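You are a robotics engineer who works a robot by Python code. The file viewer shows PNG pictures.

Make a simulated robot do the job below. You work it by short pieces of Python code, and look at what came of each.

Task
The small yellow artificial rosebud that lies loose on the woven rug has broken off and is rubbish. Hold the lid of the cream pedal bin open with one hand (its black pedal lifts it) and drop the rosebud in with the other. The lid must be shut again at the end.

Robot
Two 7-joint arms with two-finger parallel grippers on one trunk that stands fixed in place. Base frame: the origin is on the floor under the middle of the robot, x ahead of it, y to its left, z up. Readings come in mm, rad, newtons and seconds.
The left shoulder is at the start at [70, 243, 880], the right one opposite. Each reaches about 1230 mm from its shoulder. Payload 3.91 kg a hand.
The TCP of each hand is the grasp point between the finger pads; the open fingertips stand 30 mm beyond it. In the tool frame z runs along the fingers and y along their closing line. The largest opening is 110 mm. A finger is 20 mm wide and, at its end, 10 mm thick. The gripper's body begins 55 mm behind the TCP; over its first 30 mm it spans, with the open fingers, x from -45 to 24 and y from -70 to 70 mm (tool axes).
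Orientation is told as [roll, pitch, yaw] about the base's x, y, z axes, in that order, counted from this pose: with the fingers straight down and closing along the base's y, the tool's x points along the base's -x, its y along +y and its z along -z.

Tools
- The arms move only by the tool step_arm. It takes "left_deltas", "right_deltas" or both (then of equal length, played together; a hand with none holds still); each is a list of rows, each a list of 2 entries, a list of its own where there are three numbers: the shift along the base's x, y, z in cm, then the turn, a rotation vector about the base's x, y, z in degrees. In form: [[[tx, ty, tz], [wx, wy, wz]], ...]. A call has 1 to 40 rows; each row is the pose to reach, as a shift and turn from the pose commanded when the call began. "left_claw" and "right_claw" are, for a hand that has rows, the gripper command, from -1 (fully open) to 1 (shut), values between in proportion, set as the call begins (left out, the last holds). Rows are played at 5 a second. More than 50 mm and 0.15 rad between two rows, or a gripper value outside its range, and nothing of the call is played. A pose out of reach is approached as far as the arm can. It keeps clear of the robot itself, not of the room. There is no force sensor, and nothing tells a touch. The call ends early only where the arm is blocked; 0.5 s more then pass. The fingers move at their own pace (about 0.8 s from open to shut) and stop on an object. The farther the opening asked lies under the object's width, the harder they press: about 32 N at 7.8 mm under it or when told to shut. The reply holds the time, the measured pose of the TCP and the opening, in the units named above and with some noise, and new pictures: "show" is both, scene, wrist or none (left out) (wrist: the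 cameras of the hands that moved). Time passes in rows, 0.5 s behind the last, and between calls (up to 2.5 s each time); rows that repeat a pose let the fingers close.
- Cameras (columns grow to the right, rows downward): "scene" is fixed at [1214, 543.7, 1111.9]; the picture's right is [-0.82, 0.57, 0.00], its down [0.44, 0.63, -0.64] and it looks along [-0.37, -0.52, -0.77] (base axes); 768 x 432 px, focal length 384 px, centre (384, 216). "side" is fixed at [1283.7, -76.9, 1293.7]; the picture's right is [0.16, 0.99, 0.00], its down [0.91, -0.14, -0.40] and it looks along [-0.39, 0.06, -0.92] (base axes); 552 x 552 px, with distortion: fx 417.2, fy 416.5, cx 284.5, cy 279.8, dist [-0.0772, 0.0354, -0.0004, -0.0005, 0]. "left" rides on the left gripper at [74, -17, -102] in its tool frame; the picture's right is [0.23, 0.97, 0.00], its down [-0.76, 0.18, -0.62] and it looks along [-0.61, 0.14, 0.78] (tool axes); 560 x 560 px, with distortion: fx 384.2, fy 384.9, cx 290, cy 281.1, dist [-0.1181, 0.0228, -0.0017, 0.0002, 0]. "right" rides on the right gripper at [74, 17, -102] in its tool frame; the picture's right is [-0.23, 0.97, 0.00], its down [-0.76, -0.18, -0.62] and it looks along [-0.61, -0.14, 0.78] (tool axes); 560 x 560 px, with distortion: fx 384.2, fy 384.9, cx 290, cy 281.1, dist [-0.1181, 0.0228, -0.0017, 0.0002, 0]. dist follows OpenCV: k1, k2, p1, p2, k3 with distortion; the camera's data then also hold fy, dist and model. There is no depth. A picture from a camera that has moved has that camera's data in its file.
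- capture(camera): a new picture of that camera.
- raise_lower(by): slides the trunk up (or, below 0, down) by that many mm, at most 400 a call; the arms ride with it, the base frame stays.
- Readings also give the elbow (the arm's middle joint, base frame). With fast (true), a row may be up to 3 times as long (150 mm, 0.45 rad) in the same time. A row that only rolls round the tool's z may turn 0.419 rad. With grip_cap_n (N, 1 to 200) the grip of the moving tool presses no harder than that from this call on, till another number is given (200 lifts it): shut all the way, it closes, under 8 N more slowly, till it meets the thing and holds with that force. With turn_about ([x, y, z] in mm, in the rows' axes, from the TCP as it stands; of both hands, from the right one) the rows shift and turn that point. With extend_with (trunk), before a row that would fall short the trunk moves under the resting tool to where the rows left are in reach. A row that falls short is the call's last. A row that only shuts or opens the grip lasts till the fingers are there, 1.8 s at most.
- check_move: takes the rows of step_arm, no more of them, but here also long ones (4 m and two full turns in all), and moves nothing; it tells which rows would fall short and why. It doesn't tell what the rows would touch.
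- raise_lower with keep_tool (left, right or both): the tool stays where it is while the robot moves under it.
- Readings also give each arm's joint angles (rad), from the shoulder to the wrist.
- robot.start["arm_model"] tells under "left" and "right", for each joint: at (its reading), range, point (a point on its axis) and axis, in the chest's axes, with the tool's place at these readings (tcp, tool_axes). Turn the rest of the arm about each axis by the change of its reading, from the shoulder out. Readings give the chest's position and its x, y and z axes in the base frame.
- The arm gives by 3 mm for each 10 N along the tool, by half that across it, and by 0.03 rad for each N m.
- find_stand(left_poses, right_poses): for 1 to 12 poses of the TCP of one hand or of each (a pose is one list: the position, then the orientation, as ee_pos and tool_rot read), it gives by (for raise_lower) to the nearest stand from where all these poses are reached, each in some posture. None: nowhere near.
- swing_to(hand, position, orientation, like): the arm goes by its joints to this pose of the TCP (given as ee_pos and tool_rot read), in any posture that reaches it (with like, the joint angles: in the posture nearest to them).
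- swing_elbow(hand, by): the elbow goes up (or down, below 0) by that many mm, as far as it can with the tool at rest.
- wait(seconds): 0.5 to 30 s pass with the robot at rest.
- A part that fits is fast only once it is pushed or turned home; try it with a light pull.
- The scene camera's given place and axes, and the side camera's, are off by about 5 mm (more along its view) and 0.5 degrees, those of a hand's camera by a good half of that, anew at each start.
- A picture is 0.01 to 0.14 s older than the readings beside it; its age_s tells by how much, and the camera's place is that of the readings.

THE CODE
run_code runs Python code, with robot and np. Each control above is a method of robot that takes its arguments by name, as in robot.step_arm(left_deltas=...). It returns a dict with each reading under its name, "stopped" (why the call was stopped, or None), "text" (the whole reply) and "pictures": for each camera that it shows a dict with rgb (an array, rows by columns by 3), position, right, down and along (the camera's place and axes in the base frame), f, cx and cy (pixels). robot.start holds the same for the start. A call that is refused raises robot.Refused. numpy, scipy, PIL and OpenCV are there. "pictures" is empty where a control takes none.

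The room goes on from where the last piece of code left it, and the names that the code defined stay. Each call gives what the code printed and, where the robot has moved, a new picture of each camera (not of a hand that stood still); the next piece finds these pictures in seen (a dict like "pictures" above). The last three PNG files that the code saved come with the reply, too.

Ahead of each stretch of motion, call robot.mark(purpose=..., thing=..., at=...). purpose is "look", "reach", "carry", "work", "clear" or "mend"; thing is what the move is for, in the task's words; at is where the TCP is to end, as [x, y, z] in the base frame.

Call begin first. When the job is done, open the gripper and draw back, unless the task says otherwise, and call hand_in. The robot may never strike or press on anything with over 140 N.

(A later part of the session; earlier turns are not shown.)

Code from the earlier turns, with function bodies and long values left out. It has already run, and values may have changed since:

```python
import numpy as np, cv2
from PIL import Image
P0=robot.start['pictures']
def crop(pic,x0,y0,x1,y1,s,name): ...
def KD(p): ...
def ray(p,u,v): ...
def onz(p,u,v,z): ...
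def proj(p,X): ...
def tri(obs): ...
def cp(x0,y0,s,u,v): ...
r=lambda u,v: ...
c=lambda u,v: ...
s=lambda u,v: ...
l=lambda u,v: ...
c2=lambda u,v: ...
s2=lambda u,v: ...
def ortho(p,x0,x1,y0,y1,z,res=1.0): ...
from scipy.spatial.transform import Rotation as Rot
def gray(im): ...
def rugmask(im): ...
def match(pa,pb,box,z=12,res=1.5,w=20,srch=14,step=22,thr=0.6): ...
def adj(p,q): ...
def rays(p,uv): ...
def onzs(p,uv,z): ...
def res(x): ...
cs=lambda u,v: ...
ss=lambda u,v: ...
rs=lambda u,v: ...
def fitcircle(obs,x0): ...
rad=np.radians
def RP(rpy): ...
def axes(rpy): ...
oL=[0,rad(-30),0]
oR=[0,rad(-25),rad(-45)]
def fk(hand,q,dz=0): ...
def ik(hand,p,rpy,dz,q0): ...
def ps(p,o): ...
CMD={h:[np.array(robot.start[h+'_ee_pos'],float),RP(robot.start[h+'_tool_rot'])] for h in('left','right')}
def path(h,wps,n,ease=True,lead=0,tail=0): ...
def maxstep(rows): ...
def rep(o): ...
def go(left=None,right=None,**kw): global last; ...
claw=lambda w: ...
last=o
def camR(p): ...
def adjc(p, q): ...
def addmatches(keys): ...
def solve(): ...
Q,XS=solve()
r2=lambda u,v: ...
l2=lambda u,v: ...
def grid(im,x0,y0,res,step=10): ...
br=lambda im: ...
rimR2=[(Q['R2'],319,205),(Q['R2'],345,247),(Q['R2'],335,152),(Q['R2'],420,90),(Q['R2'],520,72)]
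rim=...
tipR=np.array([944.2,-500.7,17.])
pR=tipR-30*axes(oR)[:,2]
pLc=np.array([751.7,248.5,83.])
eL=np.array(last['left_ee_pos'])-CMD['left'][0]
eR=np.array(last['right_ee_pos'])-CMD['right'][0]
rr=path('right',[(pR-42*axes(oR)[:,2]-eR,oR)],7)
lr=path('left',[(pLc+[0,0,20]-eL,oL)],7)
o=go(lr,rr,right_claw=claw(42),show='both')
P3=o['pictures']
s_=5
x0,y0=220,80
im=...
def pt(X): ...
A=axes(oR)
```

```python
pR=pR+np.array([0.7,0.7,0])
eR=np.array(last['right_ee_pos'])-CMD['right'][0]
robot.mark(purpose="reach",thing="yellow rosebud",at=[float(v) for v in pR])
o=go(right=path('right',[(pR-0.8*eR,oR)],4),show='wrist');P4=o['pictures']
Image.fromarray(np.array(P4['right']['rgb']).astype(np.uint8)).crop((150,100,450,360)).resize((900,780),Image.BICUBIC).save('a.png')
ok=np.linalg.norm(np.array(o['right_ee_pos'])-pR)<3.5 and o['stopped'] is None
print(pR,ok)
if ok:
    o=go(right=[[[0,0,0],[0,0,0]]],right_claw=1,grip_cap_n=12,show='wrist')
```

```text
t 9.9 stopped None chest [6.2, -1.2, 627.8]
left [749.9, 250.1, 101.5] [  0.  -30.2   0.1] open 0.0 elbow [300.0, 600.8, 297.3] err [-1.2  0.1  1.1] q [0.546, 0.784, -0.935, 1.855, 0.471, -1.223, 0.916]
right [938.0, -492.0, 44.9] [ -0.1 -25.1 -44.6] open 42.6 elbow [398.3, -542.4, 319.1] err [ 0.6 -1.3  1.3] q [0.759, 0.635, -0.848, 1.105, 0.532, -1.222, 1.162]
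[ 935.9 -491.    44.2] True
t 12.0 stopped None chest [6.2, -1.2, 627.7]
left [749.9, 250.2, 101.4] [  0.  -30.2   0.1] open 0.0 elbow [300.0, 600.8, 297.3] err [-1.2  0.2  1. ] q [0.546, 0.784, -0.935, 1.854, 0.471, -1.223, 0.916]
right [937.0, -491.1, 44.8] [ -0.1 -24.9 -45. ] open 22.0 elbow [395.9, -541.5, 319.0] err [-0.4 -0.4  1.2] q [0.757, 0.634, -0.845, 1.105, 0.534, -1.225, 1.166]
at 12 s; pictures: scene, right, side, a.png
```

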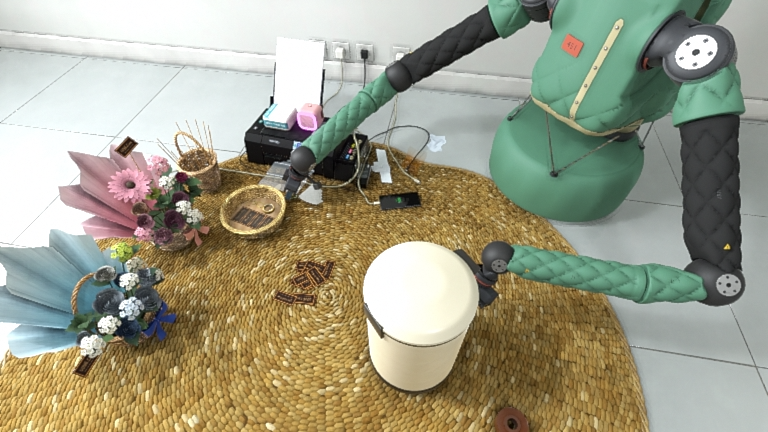

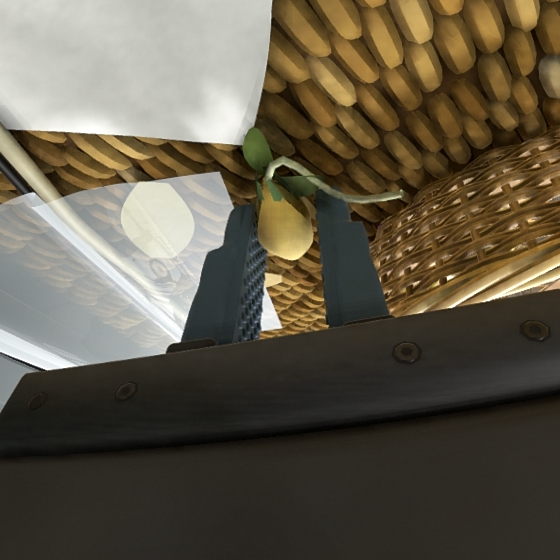

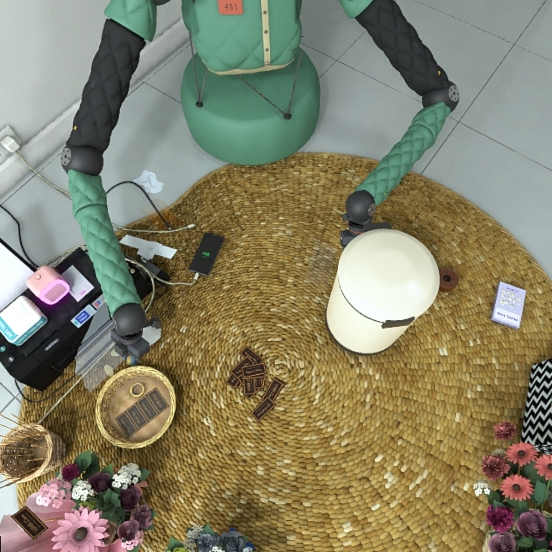

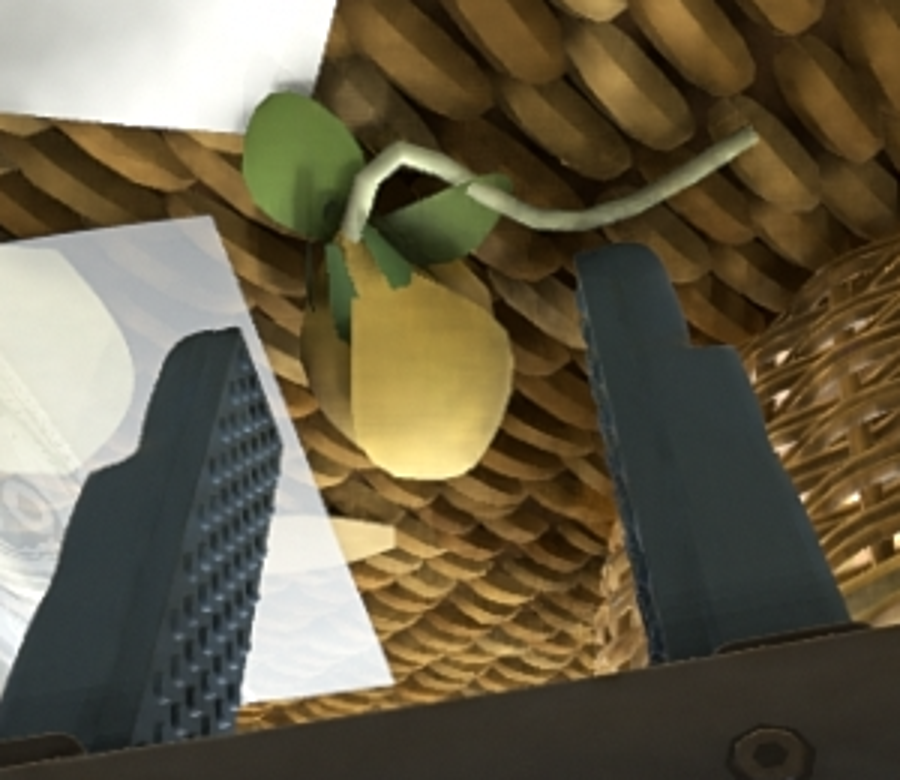

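```python
pg=robot.capture(camera='right')['pictures']['right']
crop(pg,180,110,420,330,4,'a.png')
oW=[0,rad(-32),rad(5)]; oD=[0,rad(-32),rad(22)]
wW=np.array([860,0,440.])
up=CMD['right'][0]-90*axes(oR)[:,2]
rr=path('right',[(up,oR),([880,-330,300],[0,rad(-27),rad(-30)]),(wW,oW)],20)
print(maxstep(rr),robot.check_move(right_deltas=rr)['text'])
r2_=path('right',[(up,oR),([880,-330,300],[0,rad(-27),rad(-30)]),(wW,oW),([875,215,430],oD),([880,230,375],oD)],36)
print(robot.check_move(right_deltas=r2_)['text'])
```

```text
(np.float64(45.49718924234932), 0.07177495067518108) every row is in reach
every row is in reach
at 12 s; pictures: scene, side, a.png
```

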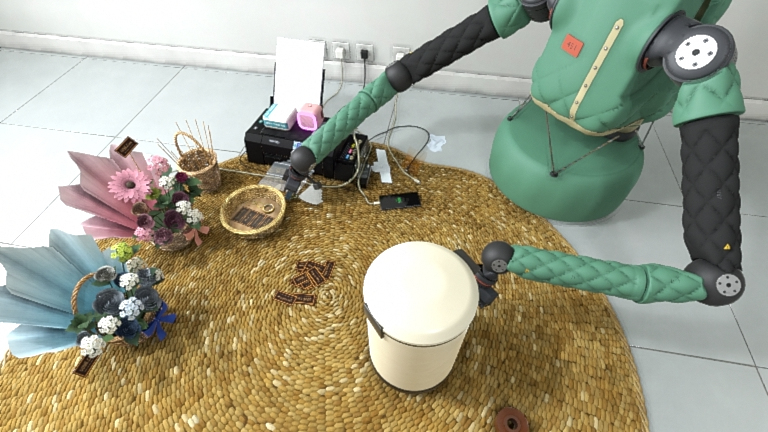

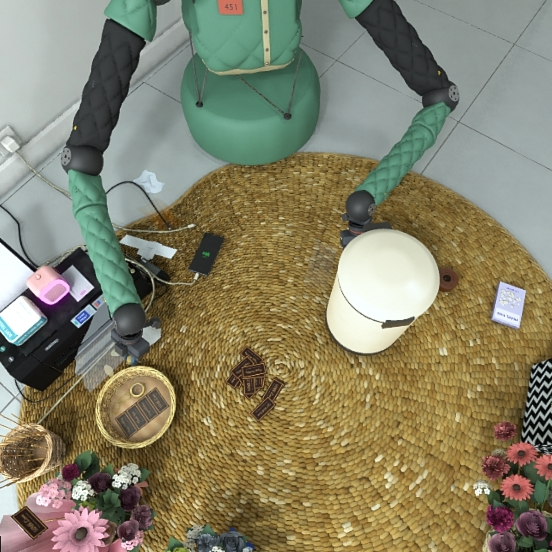

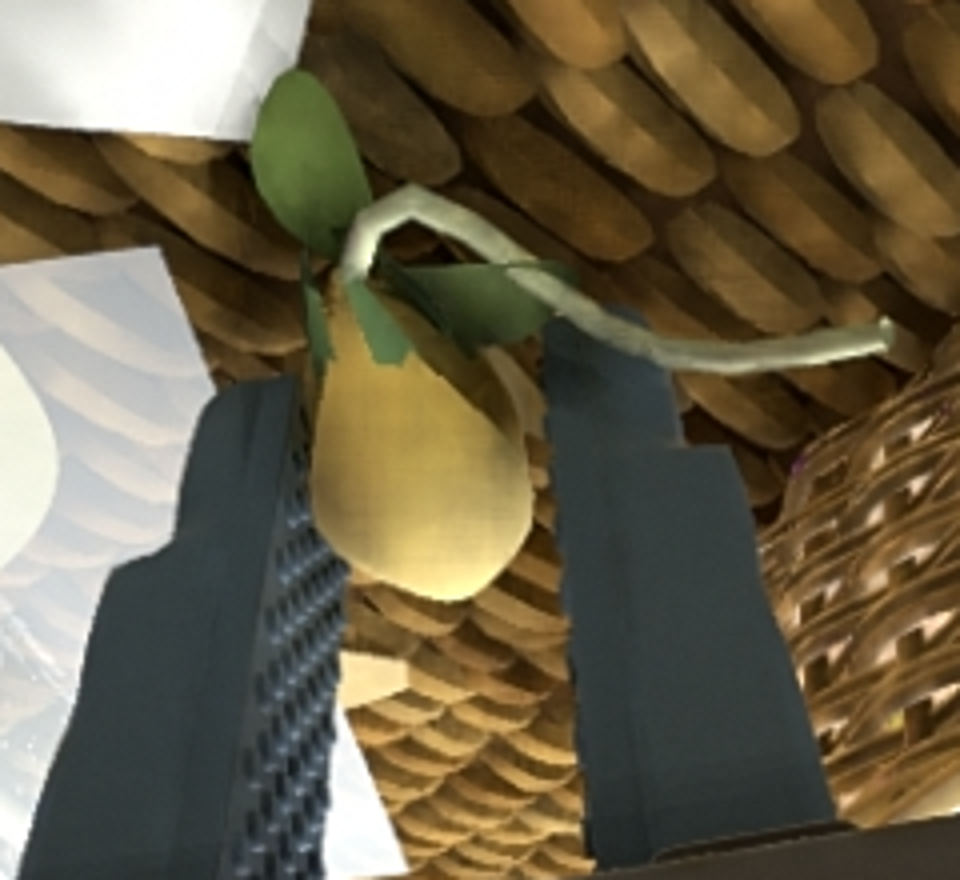

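```python
eL=np.array(last['left_ee_pos'])-CMD['left'][0]
lr=path('left',[(pLc+[-1,0,-15]-eL,oL)],10,lead=10)
robot.mark(purpose="carry",thing="yellow rosebud to the pedal bin (left hand presses the pedal)",at=[float(v) for v in wW])
o=go(lr,rr,show='both');P5=o['pictures']
```

```text
t 16.5 stopped None chest [6.3, 1.6, 629.7]
left [752.9, 249.2, 72.9] [  0.3 -30.5  -0.1] open 0.0 elbow [293.6, 594.8, 283.5] err [1.  0.9 5.9] q [0.525, 0.763, -0.944, 1.813, 0.438, -1.187, 0.915]
right [858.8, 0.4, 443.2] [ -0.2 -32.    5.3] open 13.7 elbow [535.3, -415.3, 415.0] err [-1.2  0.4  3.2] q [1.096, 0.38, -0.986, 1.752, 0.679, -1.688, 0.922]
at 16 s; pictures: scene, right, left, side
```

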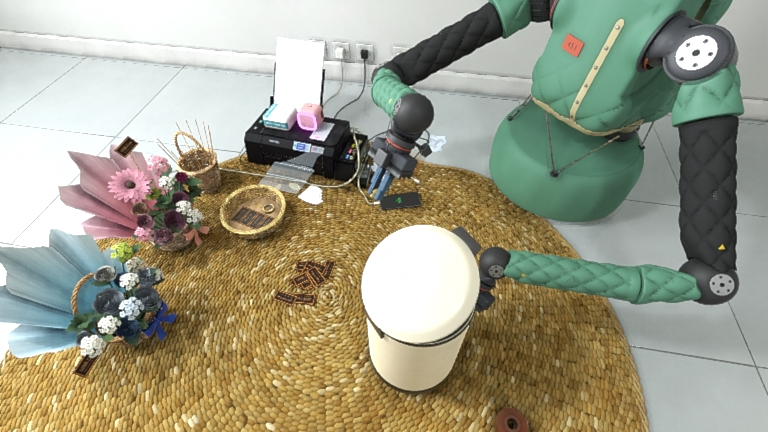

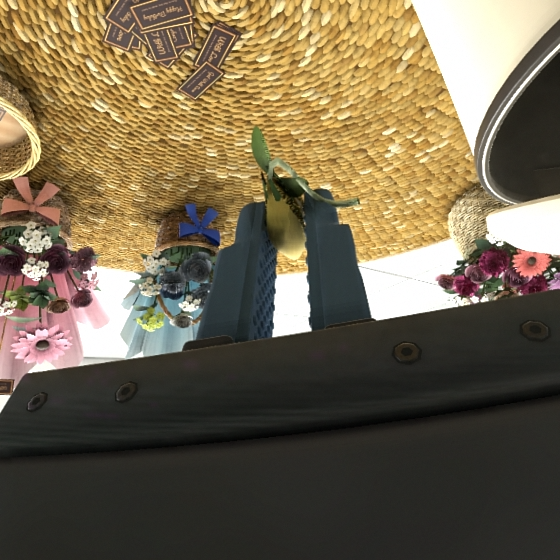

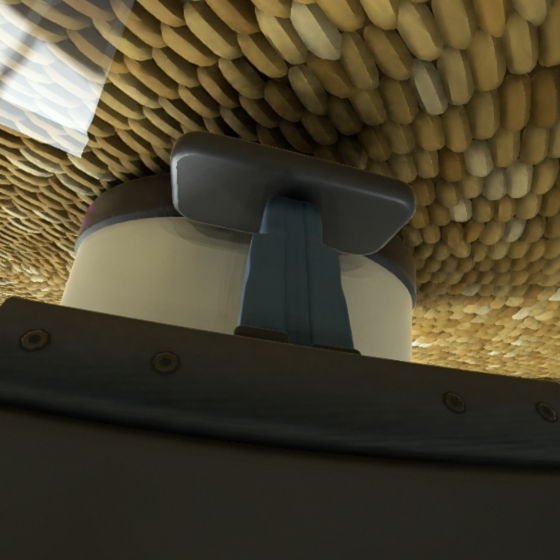

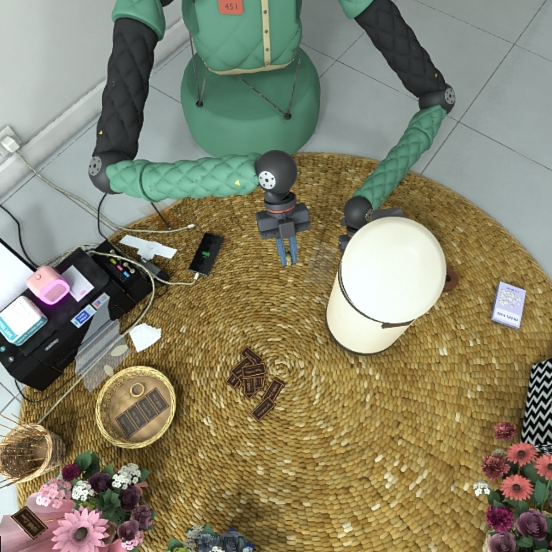

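```python
crop(P5['right'],200,100,400,300,4,'a.png')
crop(P5['scene'],350,200,520,400,5,'b.png')
crop(P5['side'],300,190,480,370,5,'c.png')
print(robot.capture(camera='right')['text'])
```

```text
Traceback (most recent call last):
  File "code23", line 4, in <module>
    crop(P5['side'],300,190,480,370,5,'c.png')
         ~~^^^^^^^^
KeyError: 'side'
at 16 s; pictures: a.png, b.png
```

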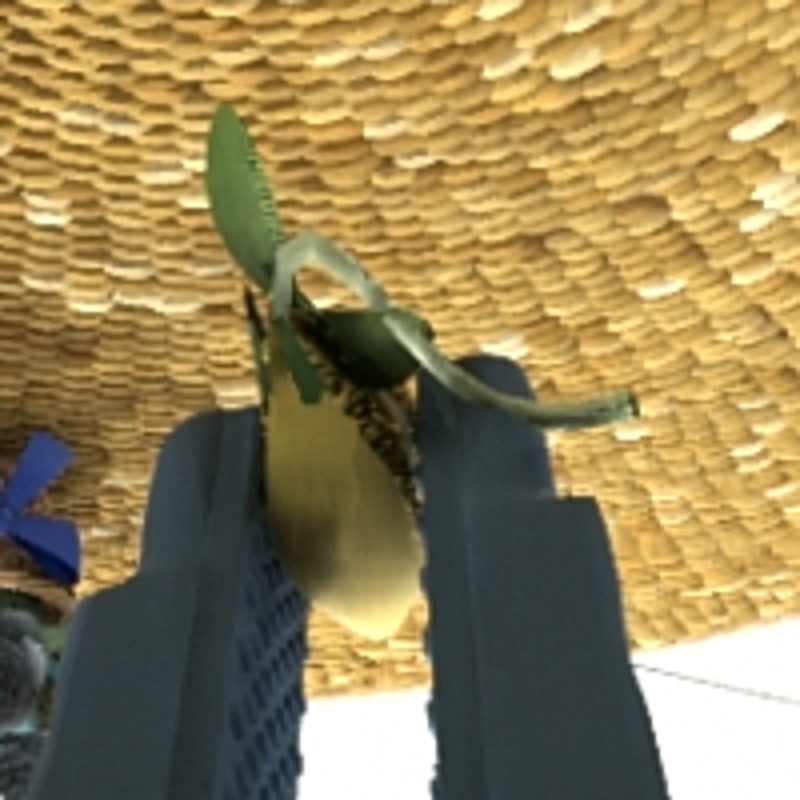

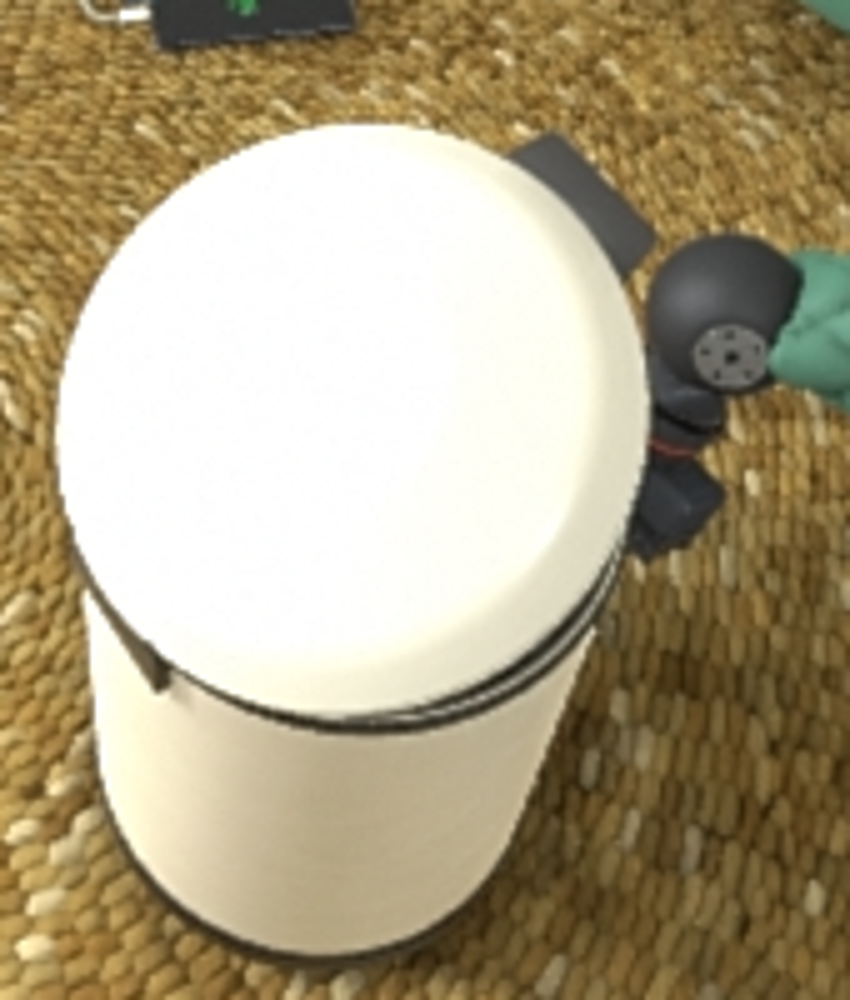

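```python
R,L,S,C=Q['R0'],Q['L0'],Q['side'],Q['scene']
tA=tri([l(505,92),c2(555,145),s2(322,122)])[0];tB=tri([l(812,192),c2(650,240),s2(447,110)])[0]
hA=tri([c2(78,418),s2(428,602)])[0];hB=tri([c2(163,540),s2(570,584)])[0]
print(tA,tB,hA,hB)
H=np.array([1040,241,358.]);hax=np.array([0.035,1,0]);hax/=np.linalg.norm(hax)
def lidpt(X,a): return H+Rot.from_rotvec(hax*rad(a)).apply(np.array(X)-H)
def lidang(uvA,uvB):
    e=[(np.linalg.norm(proj(C,lidpt(tA,a))[0]-uvA)+np.linalg.norm(proj(C,lidpt(tB,a))[0]-uvB),a) for a in np.arange(0,110,0.5)]
    return min(e)
print(lidang(cp(350,200,5,555,133),cp(350,200,5,657,237)))
Q['L5']=adjc(P5['left'],XS[12:18])
Image.fromarray(grid(br(ortho(Q['L5'],725,815,185,315,43,0.2)),725,185,0.2)).save('a.png')
print(robot.capture(camera='right').keys())
```

```text
[771.8 215.8 364.4] [773.7 280.5 365.8] [1032.7  205.1  365.5] [1035.6  272.   370.5]
(np.float64(1.2686265439070852), np.float64(22.0))
dict_keys(['stopped', 'text', 'taken', 'pictures'])
at 17 s; pictures: a.png
```

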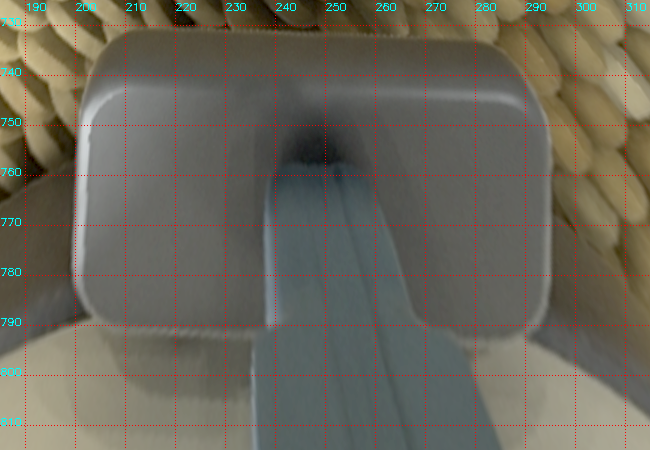

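```python
tg=CMD['left'][0]+[-1,0,-15]
robot.mark(purpose="work",thing="black pedal of the cream bin",at=[float(v) for v in tg+[0,0,4]])
o=go(left=path('left',[(tg,oL)],6),show='both');P6=o['pictures']
crop(P6['scene'],320,180,520,410,4,'b.png')
```

```text
t 18.4 stopped None chest [6.6, 1.7, 629.7]
left [751.9, 248.0, 57.6] [  0.1 -30.6   0.1] open 0.0 elbow [292.4, 590.1, 276.4] err [ 1.  -0.3  5.6] q [0.513, 0.754, -0.946, 1.791, 0.421, -1.162, 0.916]
right [859.2, -0.1, 442.9] [ -0.1 -31.9   5.2] open 13.7 elbow [535.7, -413.3, 413.7] err [-0.8 -0.1  2.9] q [1.096, 0.38, -0.984, 1.752, 0.679, -1.689, 0.922]
at 18 s; pictures: scene, left, side, b.png
```

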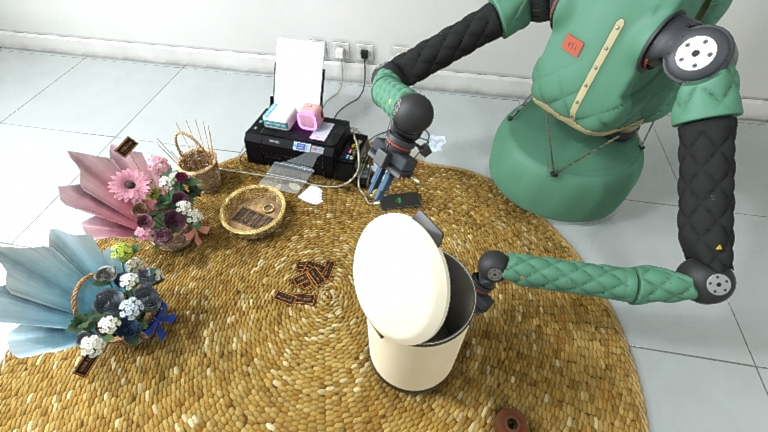

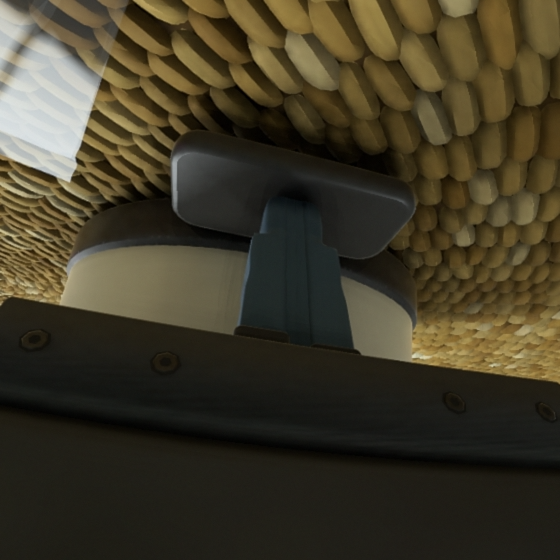

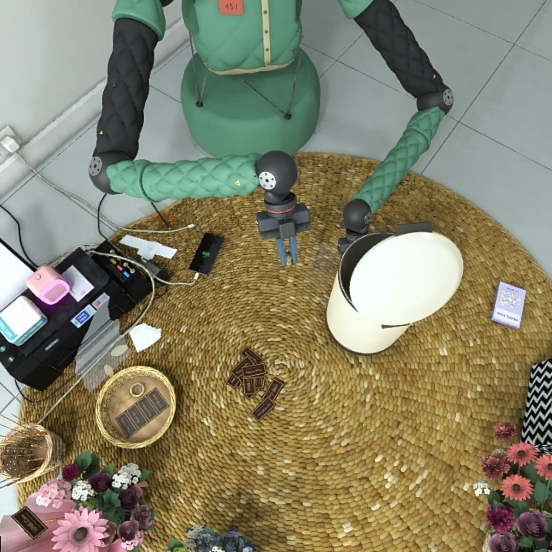

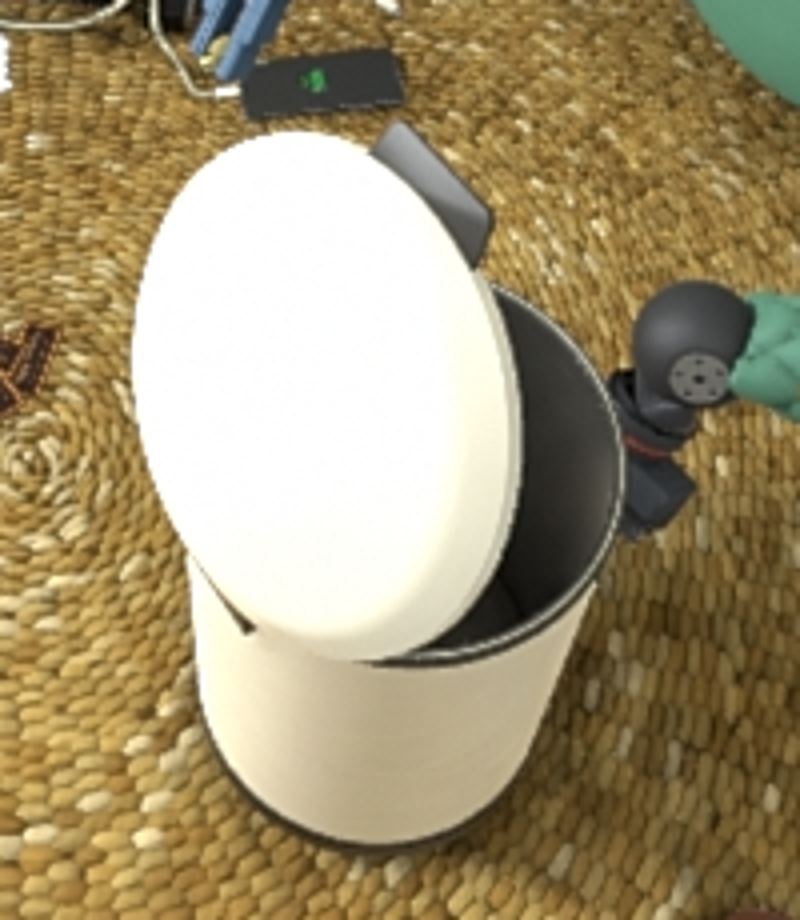

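```python
print(lidang(cp(320,180,4,398,122),cp(320,180,4,494,217)))
def handpts(p,o):
    A=axes(o);pts=[]
    for x in(-10,10):
        for y in(-40,40):
            for z in(30,0,-30,-55): pts.append([x,y,z])
    for x in(-45,0,30):
        for y in(-75,0,75):
            for z in(-55,-85,-120): pts.append([x,y,z])
    for x in(50,100):
        for y in(-15,45):
            for z in(-80,-130): pts.append([x,y,z])
    pts=np.array(pts,float)@A.T+p
    w=p-190*A[:,2];g=np.random.RandomState(0).randn(80,3);g/=np.linalg.norm(g,axis=1)[:,None]
    return np.vstack([pts,w+60*g])
th=np.linspace(0,2*np.pi,90)
rimP=np.stack([915+122*np.cos(th),245+122*np.sin(th),np.full(90,356)],1)
lidP=np.vstack([np.stack([915+r_*np.cos(th),245+r_*np.sin(th),np.full(90,356)],1) for r_ in(125,100,70,35)]+[tA,tB,(tA+tB)/2])
from scipy.spatial.distance import cdist
pD=np.array([872,232,372.]);oD=[0,rad(-32),rad(20)]
rr=path('right',[([862,150,440],[0,rad(-32),rad(15)]),([866,215,420],oD),(pD,oD)],11)
for a in(55,65):
    LP=lidpt(lidP,a)
    out=[]
    for row in rr:
        p=CMD['right'][0]+10*np.array(row[0]);o_=(Rot.from_rotvec(np.radians(row[1]))*CMD['right'][1]).as_euler('xyz')
        hp=handpts(p,o_);out.append((round(cdist(hp,LP).min()),round(cdist(hp,rimP).min())))
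    print(a,out)
print(maxstep(rr),robot.check_move(right_deltas=rr)['text'],pD+22*axes(oD)[:,2])
```

```text
(np.float64(2.442468855350704), np.float64(60.0))
55 [(82, 95), (72, 80), (63, 64), (60, 54), (57, 57), (47, 55), (37, 52), (34, 60), (39, 63), (46, 58), (51, 47)]
65 [(107, 95), (101, 80), (97, 64), (98, 54), (88, 57), (84, 55), (66, 52), (66, 60), (71, 63), (78, 58), (82, 47)]
(np.float64(35.912149333067546), 0.05239794903424055) every row is in reach [883.  236.  353.3]
at 18 s; pictures: scene, side
```

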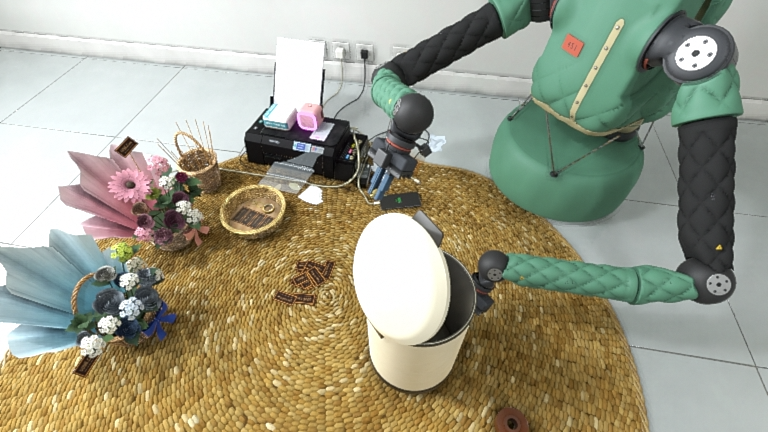

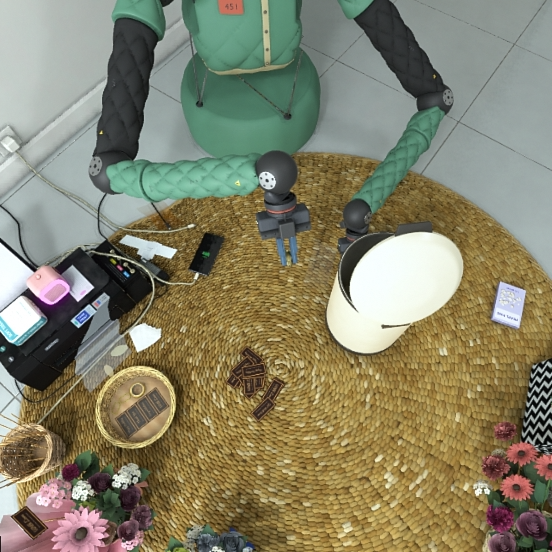

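```python
lr=path('left',[(CMD['left'][0]+[0,0,-4],oL)],3,tail=8)
robot.mark(purpose="carry",thing="yellow rosebud into the open pedal bin",at=[float(v) for v in pD])
o=go(lr,rr,show='both');P7=o['pictures']
```

```text
t 21.1 stopped None chest [6.9, 0.9, 630.3]
left [752.6, 248.7, 53.2] [  0.2 -30.7   0.1] open 0.0 elbow [290.7, 587.2, 278.7] err [1.7 0.4 5.2] q [0.51, 0.75, -0.948, 1.784, 0.415, -1.159, 0.916]
right [873.1, 230.9, 373.9] [  0. -32.  20.] open 13.7 elbow [563.6, -237.2, 409.1] err [ 1.1 -1.1  1.9] q [1.121, 0.058, -1.126, 1.435, 0.628, -1.485, 0.794]
at 21 s; pictures: scene, right, left, side
```

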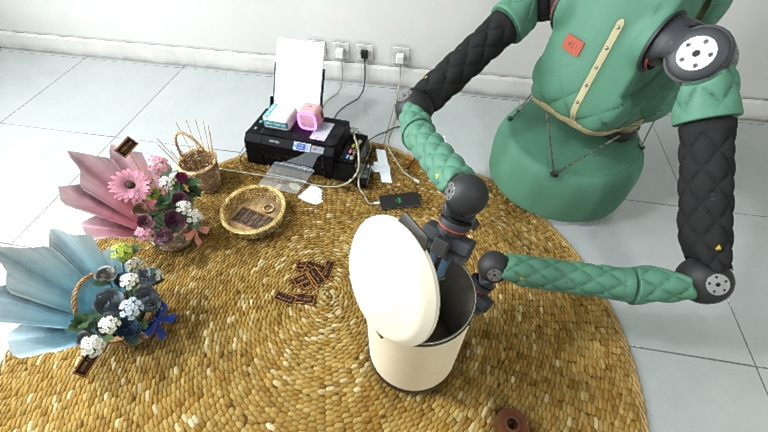

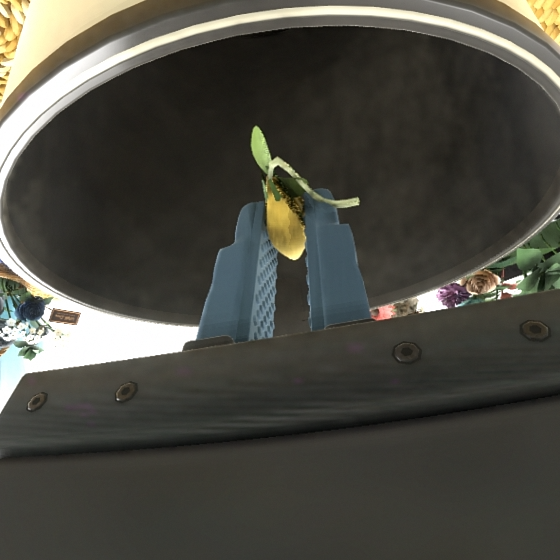

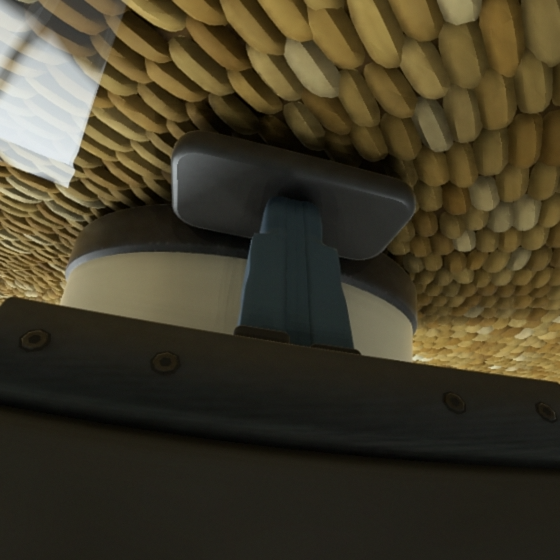

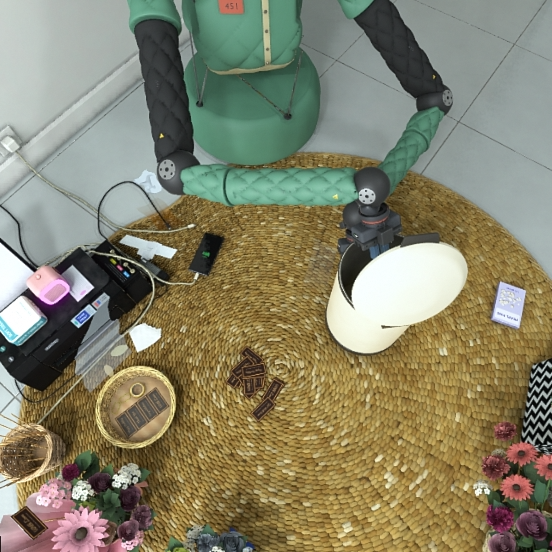

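```python
robot.mark(purpose="clear",thing="yellow rosebud (let go into the bin)",at=[float(v) for v in pD])
o=go(right=[[[0,0,0],[0,0,0]]],right_claw=claw(80),show='both');P8=o['pictures']
Image.fromarray(br(np.array(P8['right']['rgb']))).resize((1000,1000),Image.BICUBIC).save('a.png')
```

```text
t 22.1 stopped None chest [6.9, 0.9, 630.3]
left [752.6, 248.7, 53.2] [  0.2 -30.7   0.1] open 0.0 elbow [290.7, 587.2, 278.7] err [1.7 0.4 5.2] q [0.51, 0.75, -0.948, 1.784, 0.414, -1.159, 0.916]
right [872.2, 231.7, 374.9] [ -0.1 -31.8  20.1] open 79.8 elbow [565.4, -238.9, 408.2] err [ 0.2 -0.3  2.9] q [1.122, 0.056, -1.124, 1.433, 0.632, -1.489, 0.792]
at 22 s; pictures: scene, right, side, a.png
```

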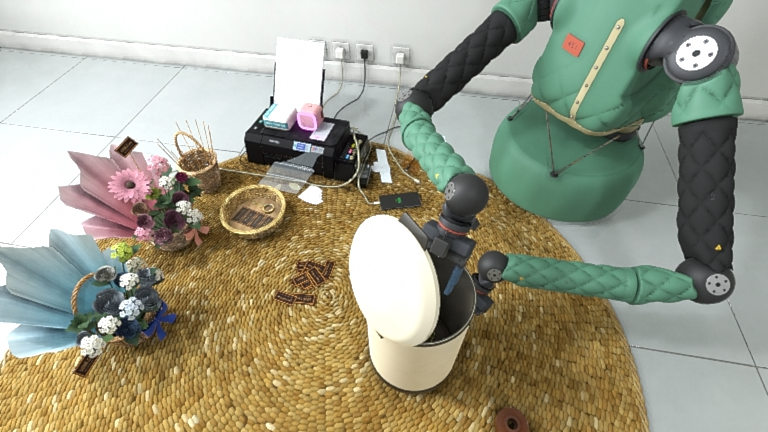

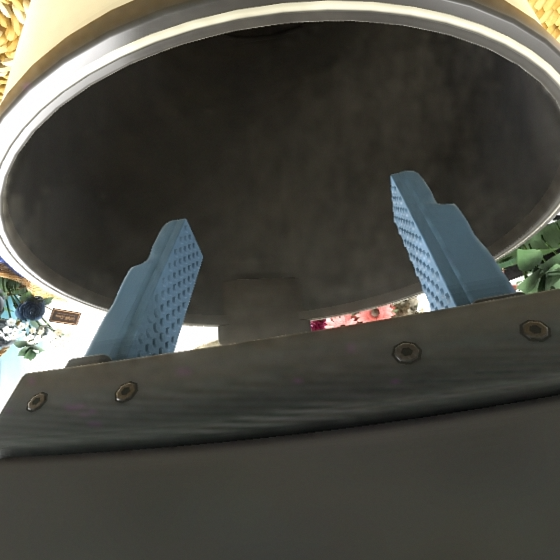

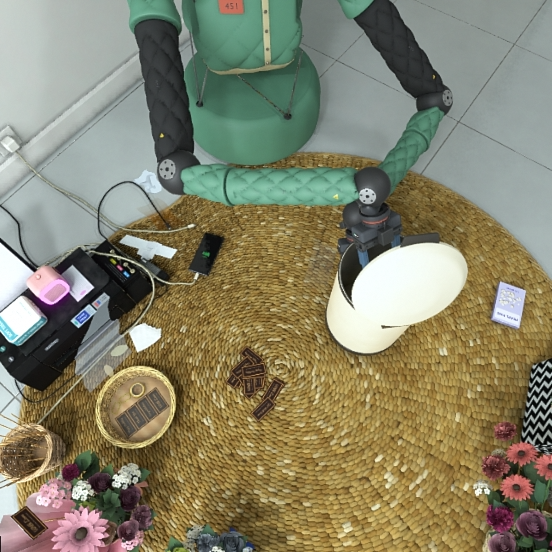

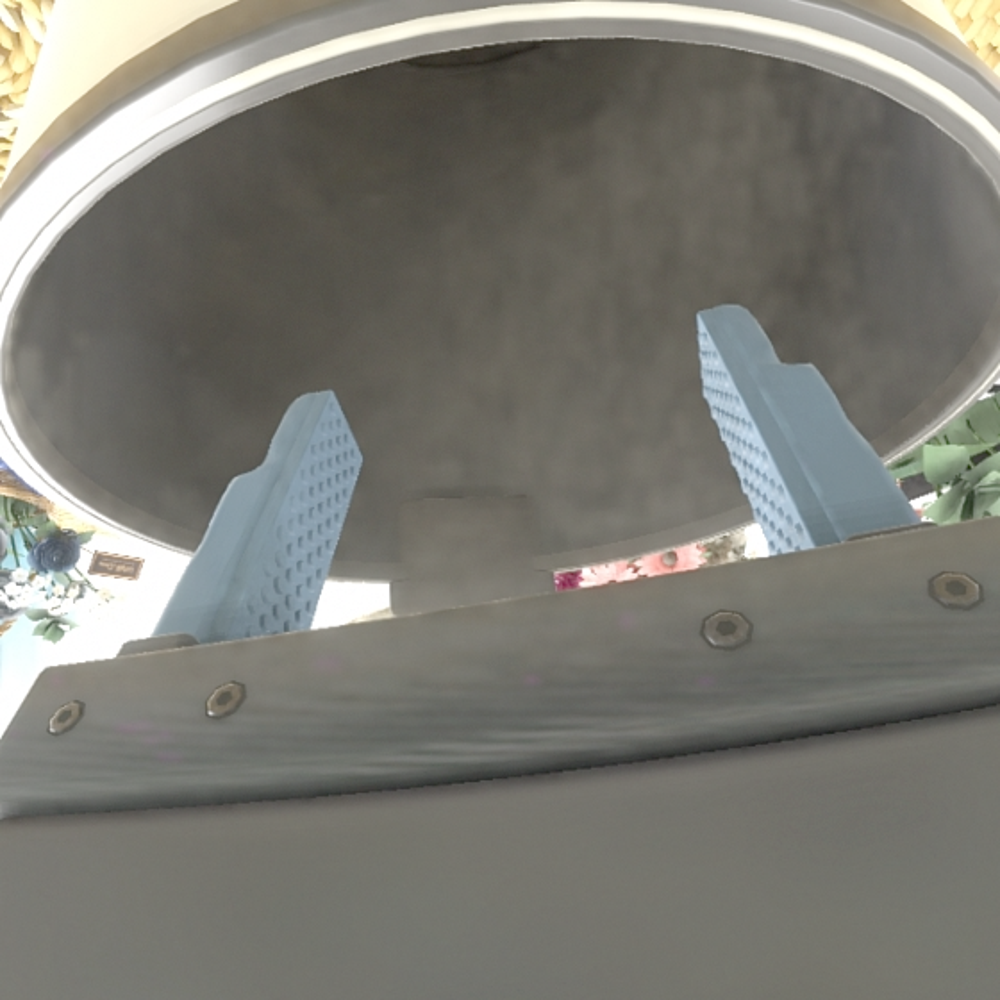

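```python
endR=np.array([825,-110,470.])
rr=path('right',[([862,220,425],oD),([852,150,455],[0,rad(-32),rad(15)]),(endR,[0,rad(-30),0])],13,tail=6)
lr=path('left',[(CMD['left'][0]+[0,0,46],oL)],10,lead=9)
LP=lidpt(lidP,69)
print([(round(CMD['right'][0][1]+10*row[0][1]),round(cdist(hp:=handpts(CMD['right'][0]+10*np.array(row[0]),(Rot.from_rotvec(np.radians(row[1]))*CMD['right'][1]).as_euler('xyz')),LP).min()),round(cdist(hp,rimP).min())) for row in rr[:13]],maxstep(rr))
robot.mark(purpose="clear",thing="pedal bin (right hand out, pedal let up so the lid shuts)",at=[float(v) for v in endR])
o=go(lr,rr,right_claw=-1,show='both')
```

```text
[(231, 88, 58), (227, 83, 65), (217, 81, 66), (187, 83, 62), (147, 103, 72), (108, 113, 73), (68, 123, 83), (28, 132, 106), (-10, 148, 134), (-45, 167, 163), (-74, 187, 188), (-97, 203, 208), (-110, 213, 220)] (np.float64(41.77819459820795), 0.05265439118172395)
t 26.0 stopped None chest [6.5, 0.8, 629.7]
left [749.9, 248.3, 94.3] [ -0.1 -30.2   0. ] open 0.0 elbow [300.0, 603.7, 296.4] err [-1.   0.   0.3] q [0.539, 0.775, -0.937, 1.847, 0.461, -1.215, 0.916]
right [825.4, -110.2, 473.1] [ -0.2 -29.9   0.3] open 109.8 elbow [498.1, -495.4, 422.2] err [ 0.4 -0.2  3.1] q [1.066, 0.543, -0.89, 1.894, 0.764, -1.785, 0.948]
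at 26 s; pictures: scene, right, left, side
```

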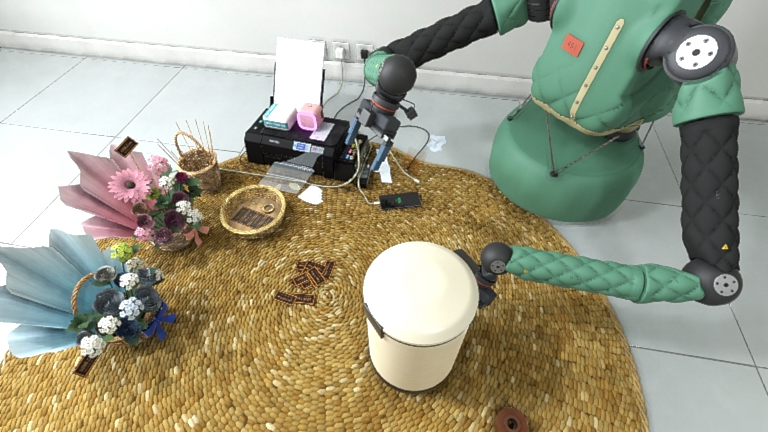

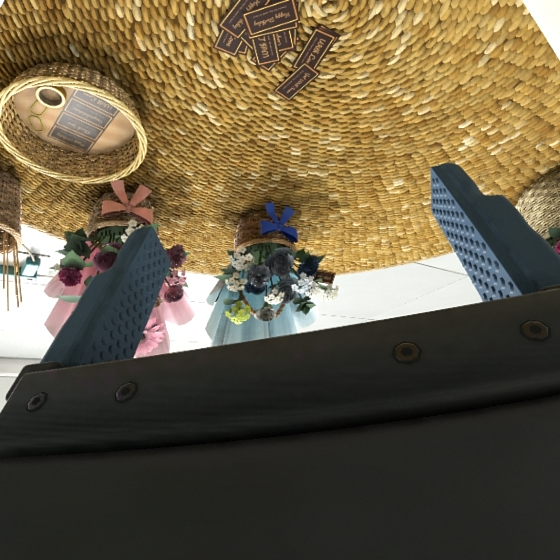

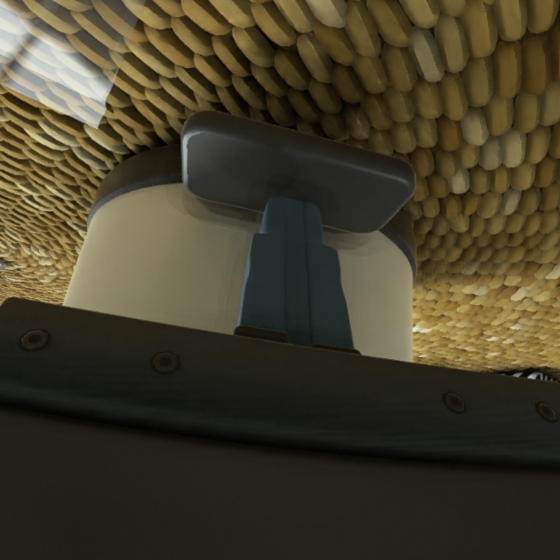

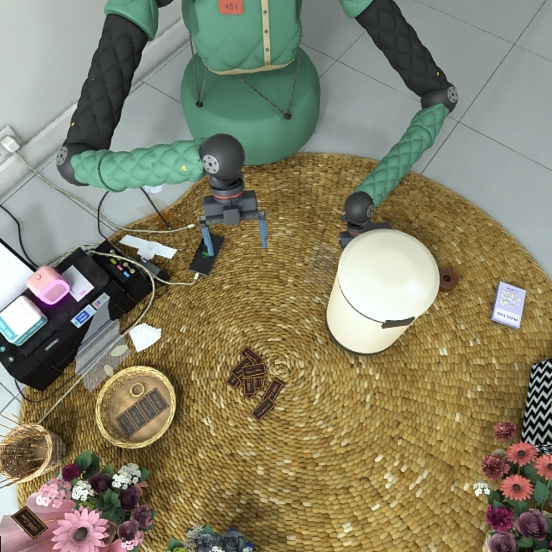

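```python
endL=np.array([665,248,235.])
robot.mark(purpose="clear",thing="black pedal of the cream bin",at=[float(v) for v in endL])
o=go(left=path('left',[(endL,oL)],6),left_claw=-1)
PE={k:robot.capture(camera=k)['pictures'][k] for k in('scene','side','left')}
def pair(k,box,s,name):
    ims=[Image.fromarray(np.asarray(p[k]['rgb']).astype(np.uint8)).crop(box) for p in(P0,PE)]
    Image.fromarray(np.hstack([np.array(i.resize((i.width*s,i.height*s),Image.BICUBIC)) for i in ims])).save(name)
pair('scene',(345,225,500,410),4,'a.png')
pair('side',(50,280,200,460),4,'b.png')
d=[np.abs(cv2.GaussianBlur(np.asarray(P0[k]['rgb']).astype(np.float32)-np.asarray(PE[k]['rgb']).astype(np.float32),(0,0),1)).max(2) for k in('scene','side')]
D=np.zeros((552,768+552));D[:432,:768]=d[0];D[:,768:]=d[1]
Image.fromarray(np.clip(D*4,0,255).astype(np.uint8)).save('c.png')
```

```text
t 27.7 stopped None chest [5.4, 1.0, 628.6]
left [664.4, 245.8, 236.8] [ -0.1 -30.2   0.1] open 109.9 elbow [276.5, 652.0, 339.0] err [-0.6 -2.2  1.8] q [0.557, 0.908, -0.862, 2.19, 0.564, -1.452, 1.007]
right [825.3, -110.6, 472.6] [ -0.2 -29.9   0.3] open 109.8 elbow [501.2, -497.9, 419.4] err [ 0.3 -0.6  2.6] q [1.066, 0.543, -0.89, 1.894, 0.764, -1.785, 0.946]
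at 28 s; pictures: scene, left, side, a.png, b.png, c.png
```

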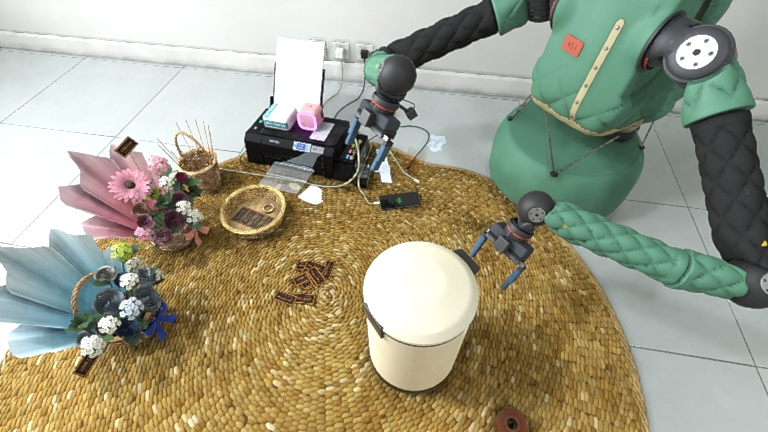

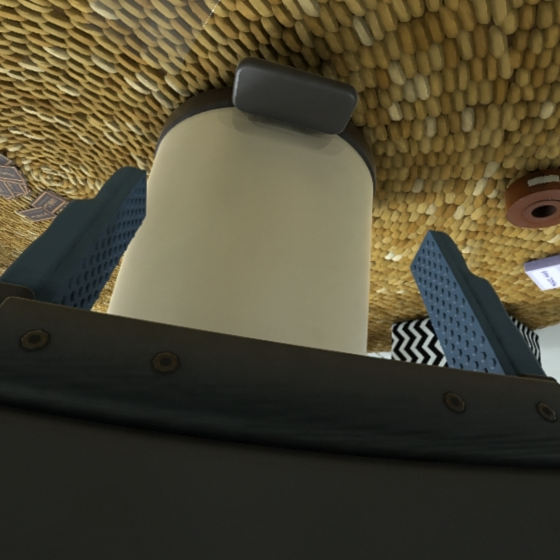

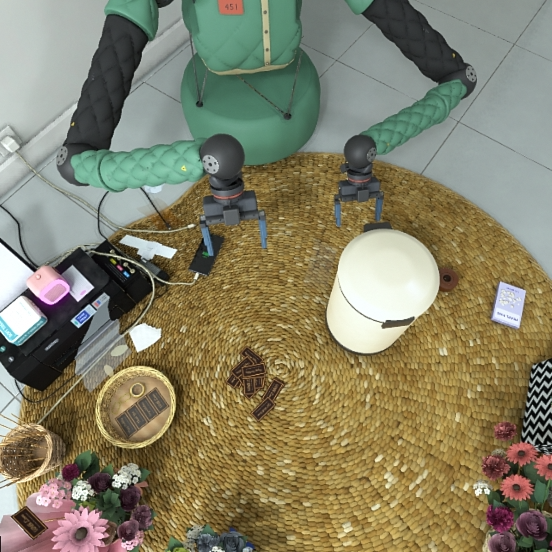

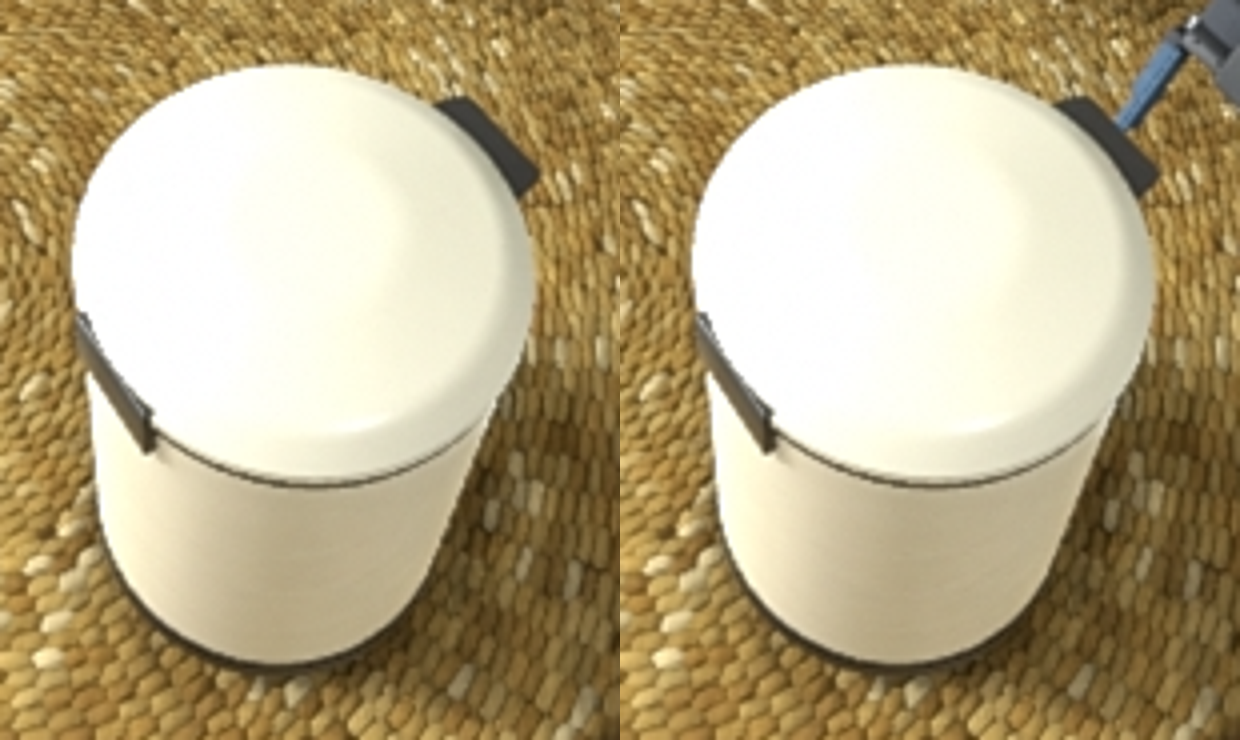

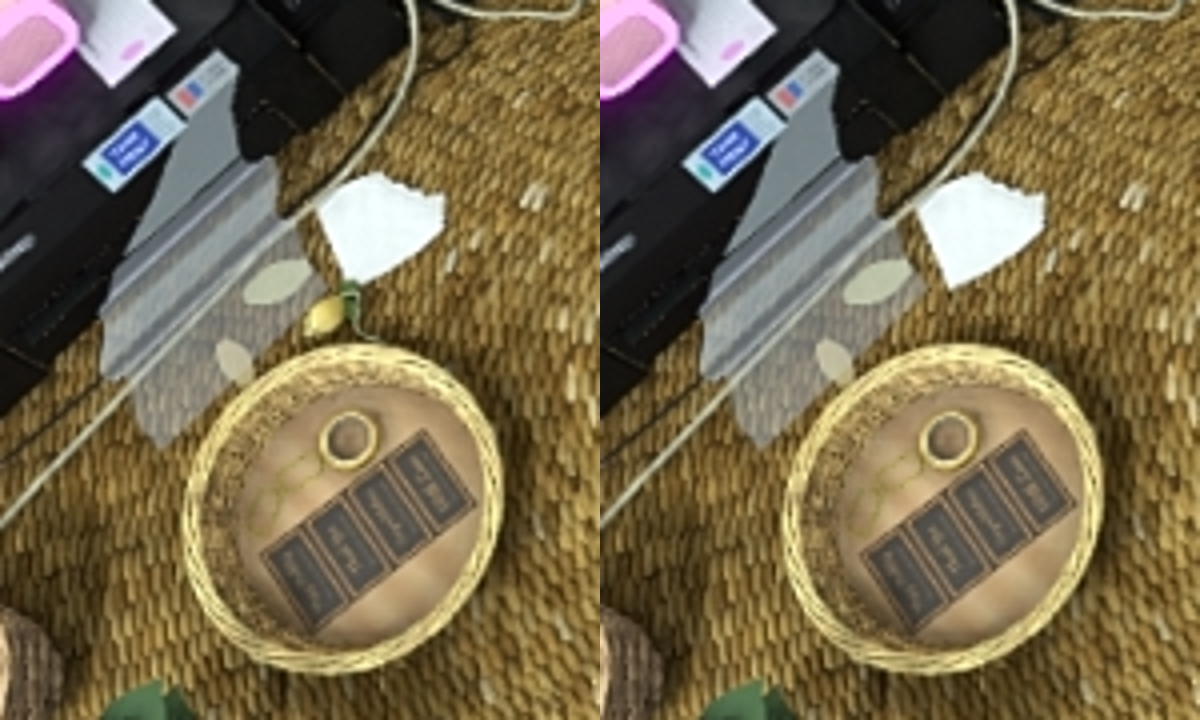

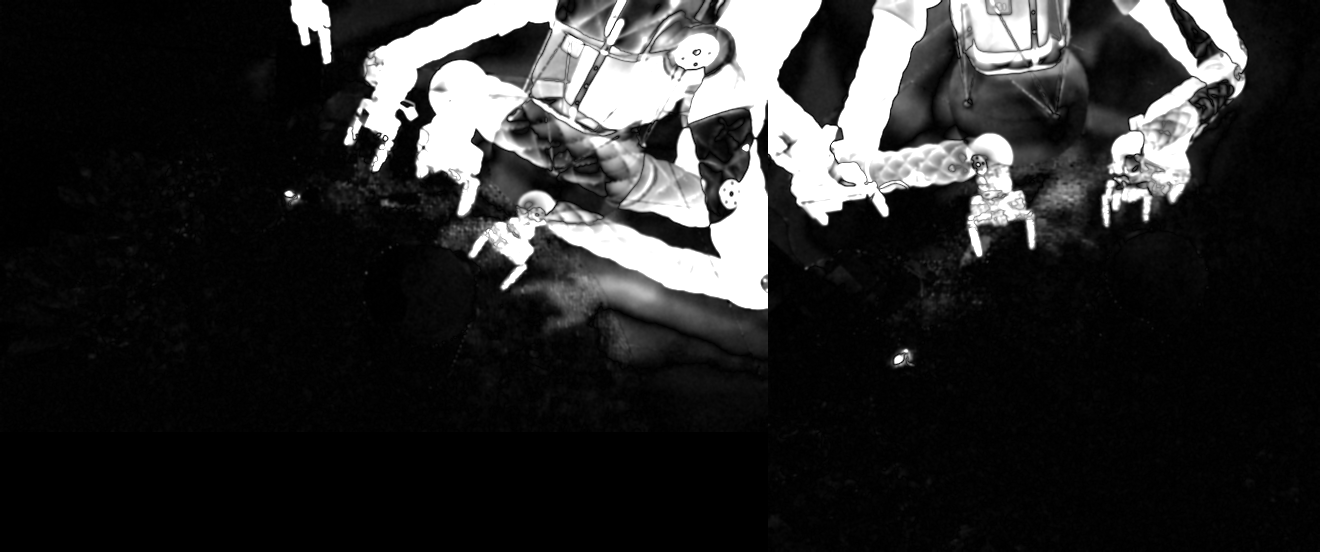

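Request:
hand_in()

```text
Handed in.
```

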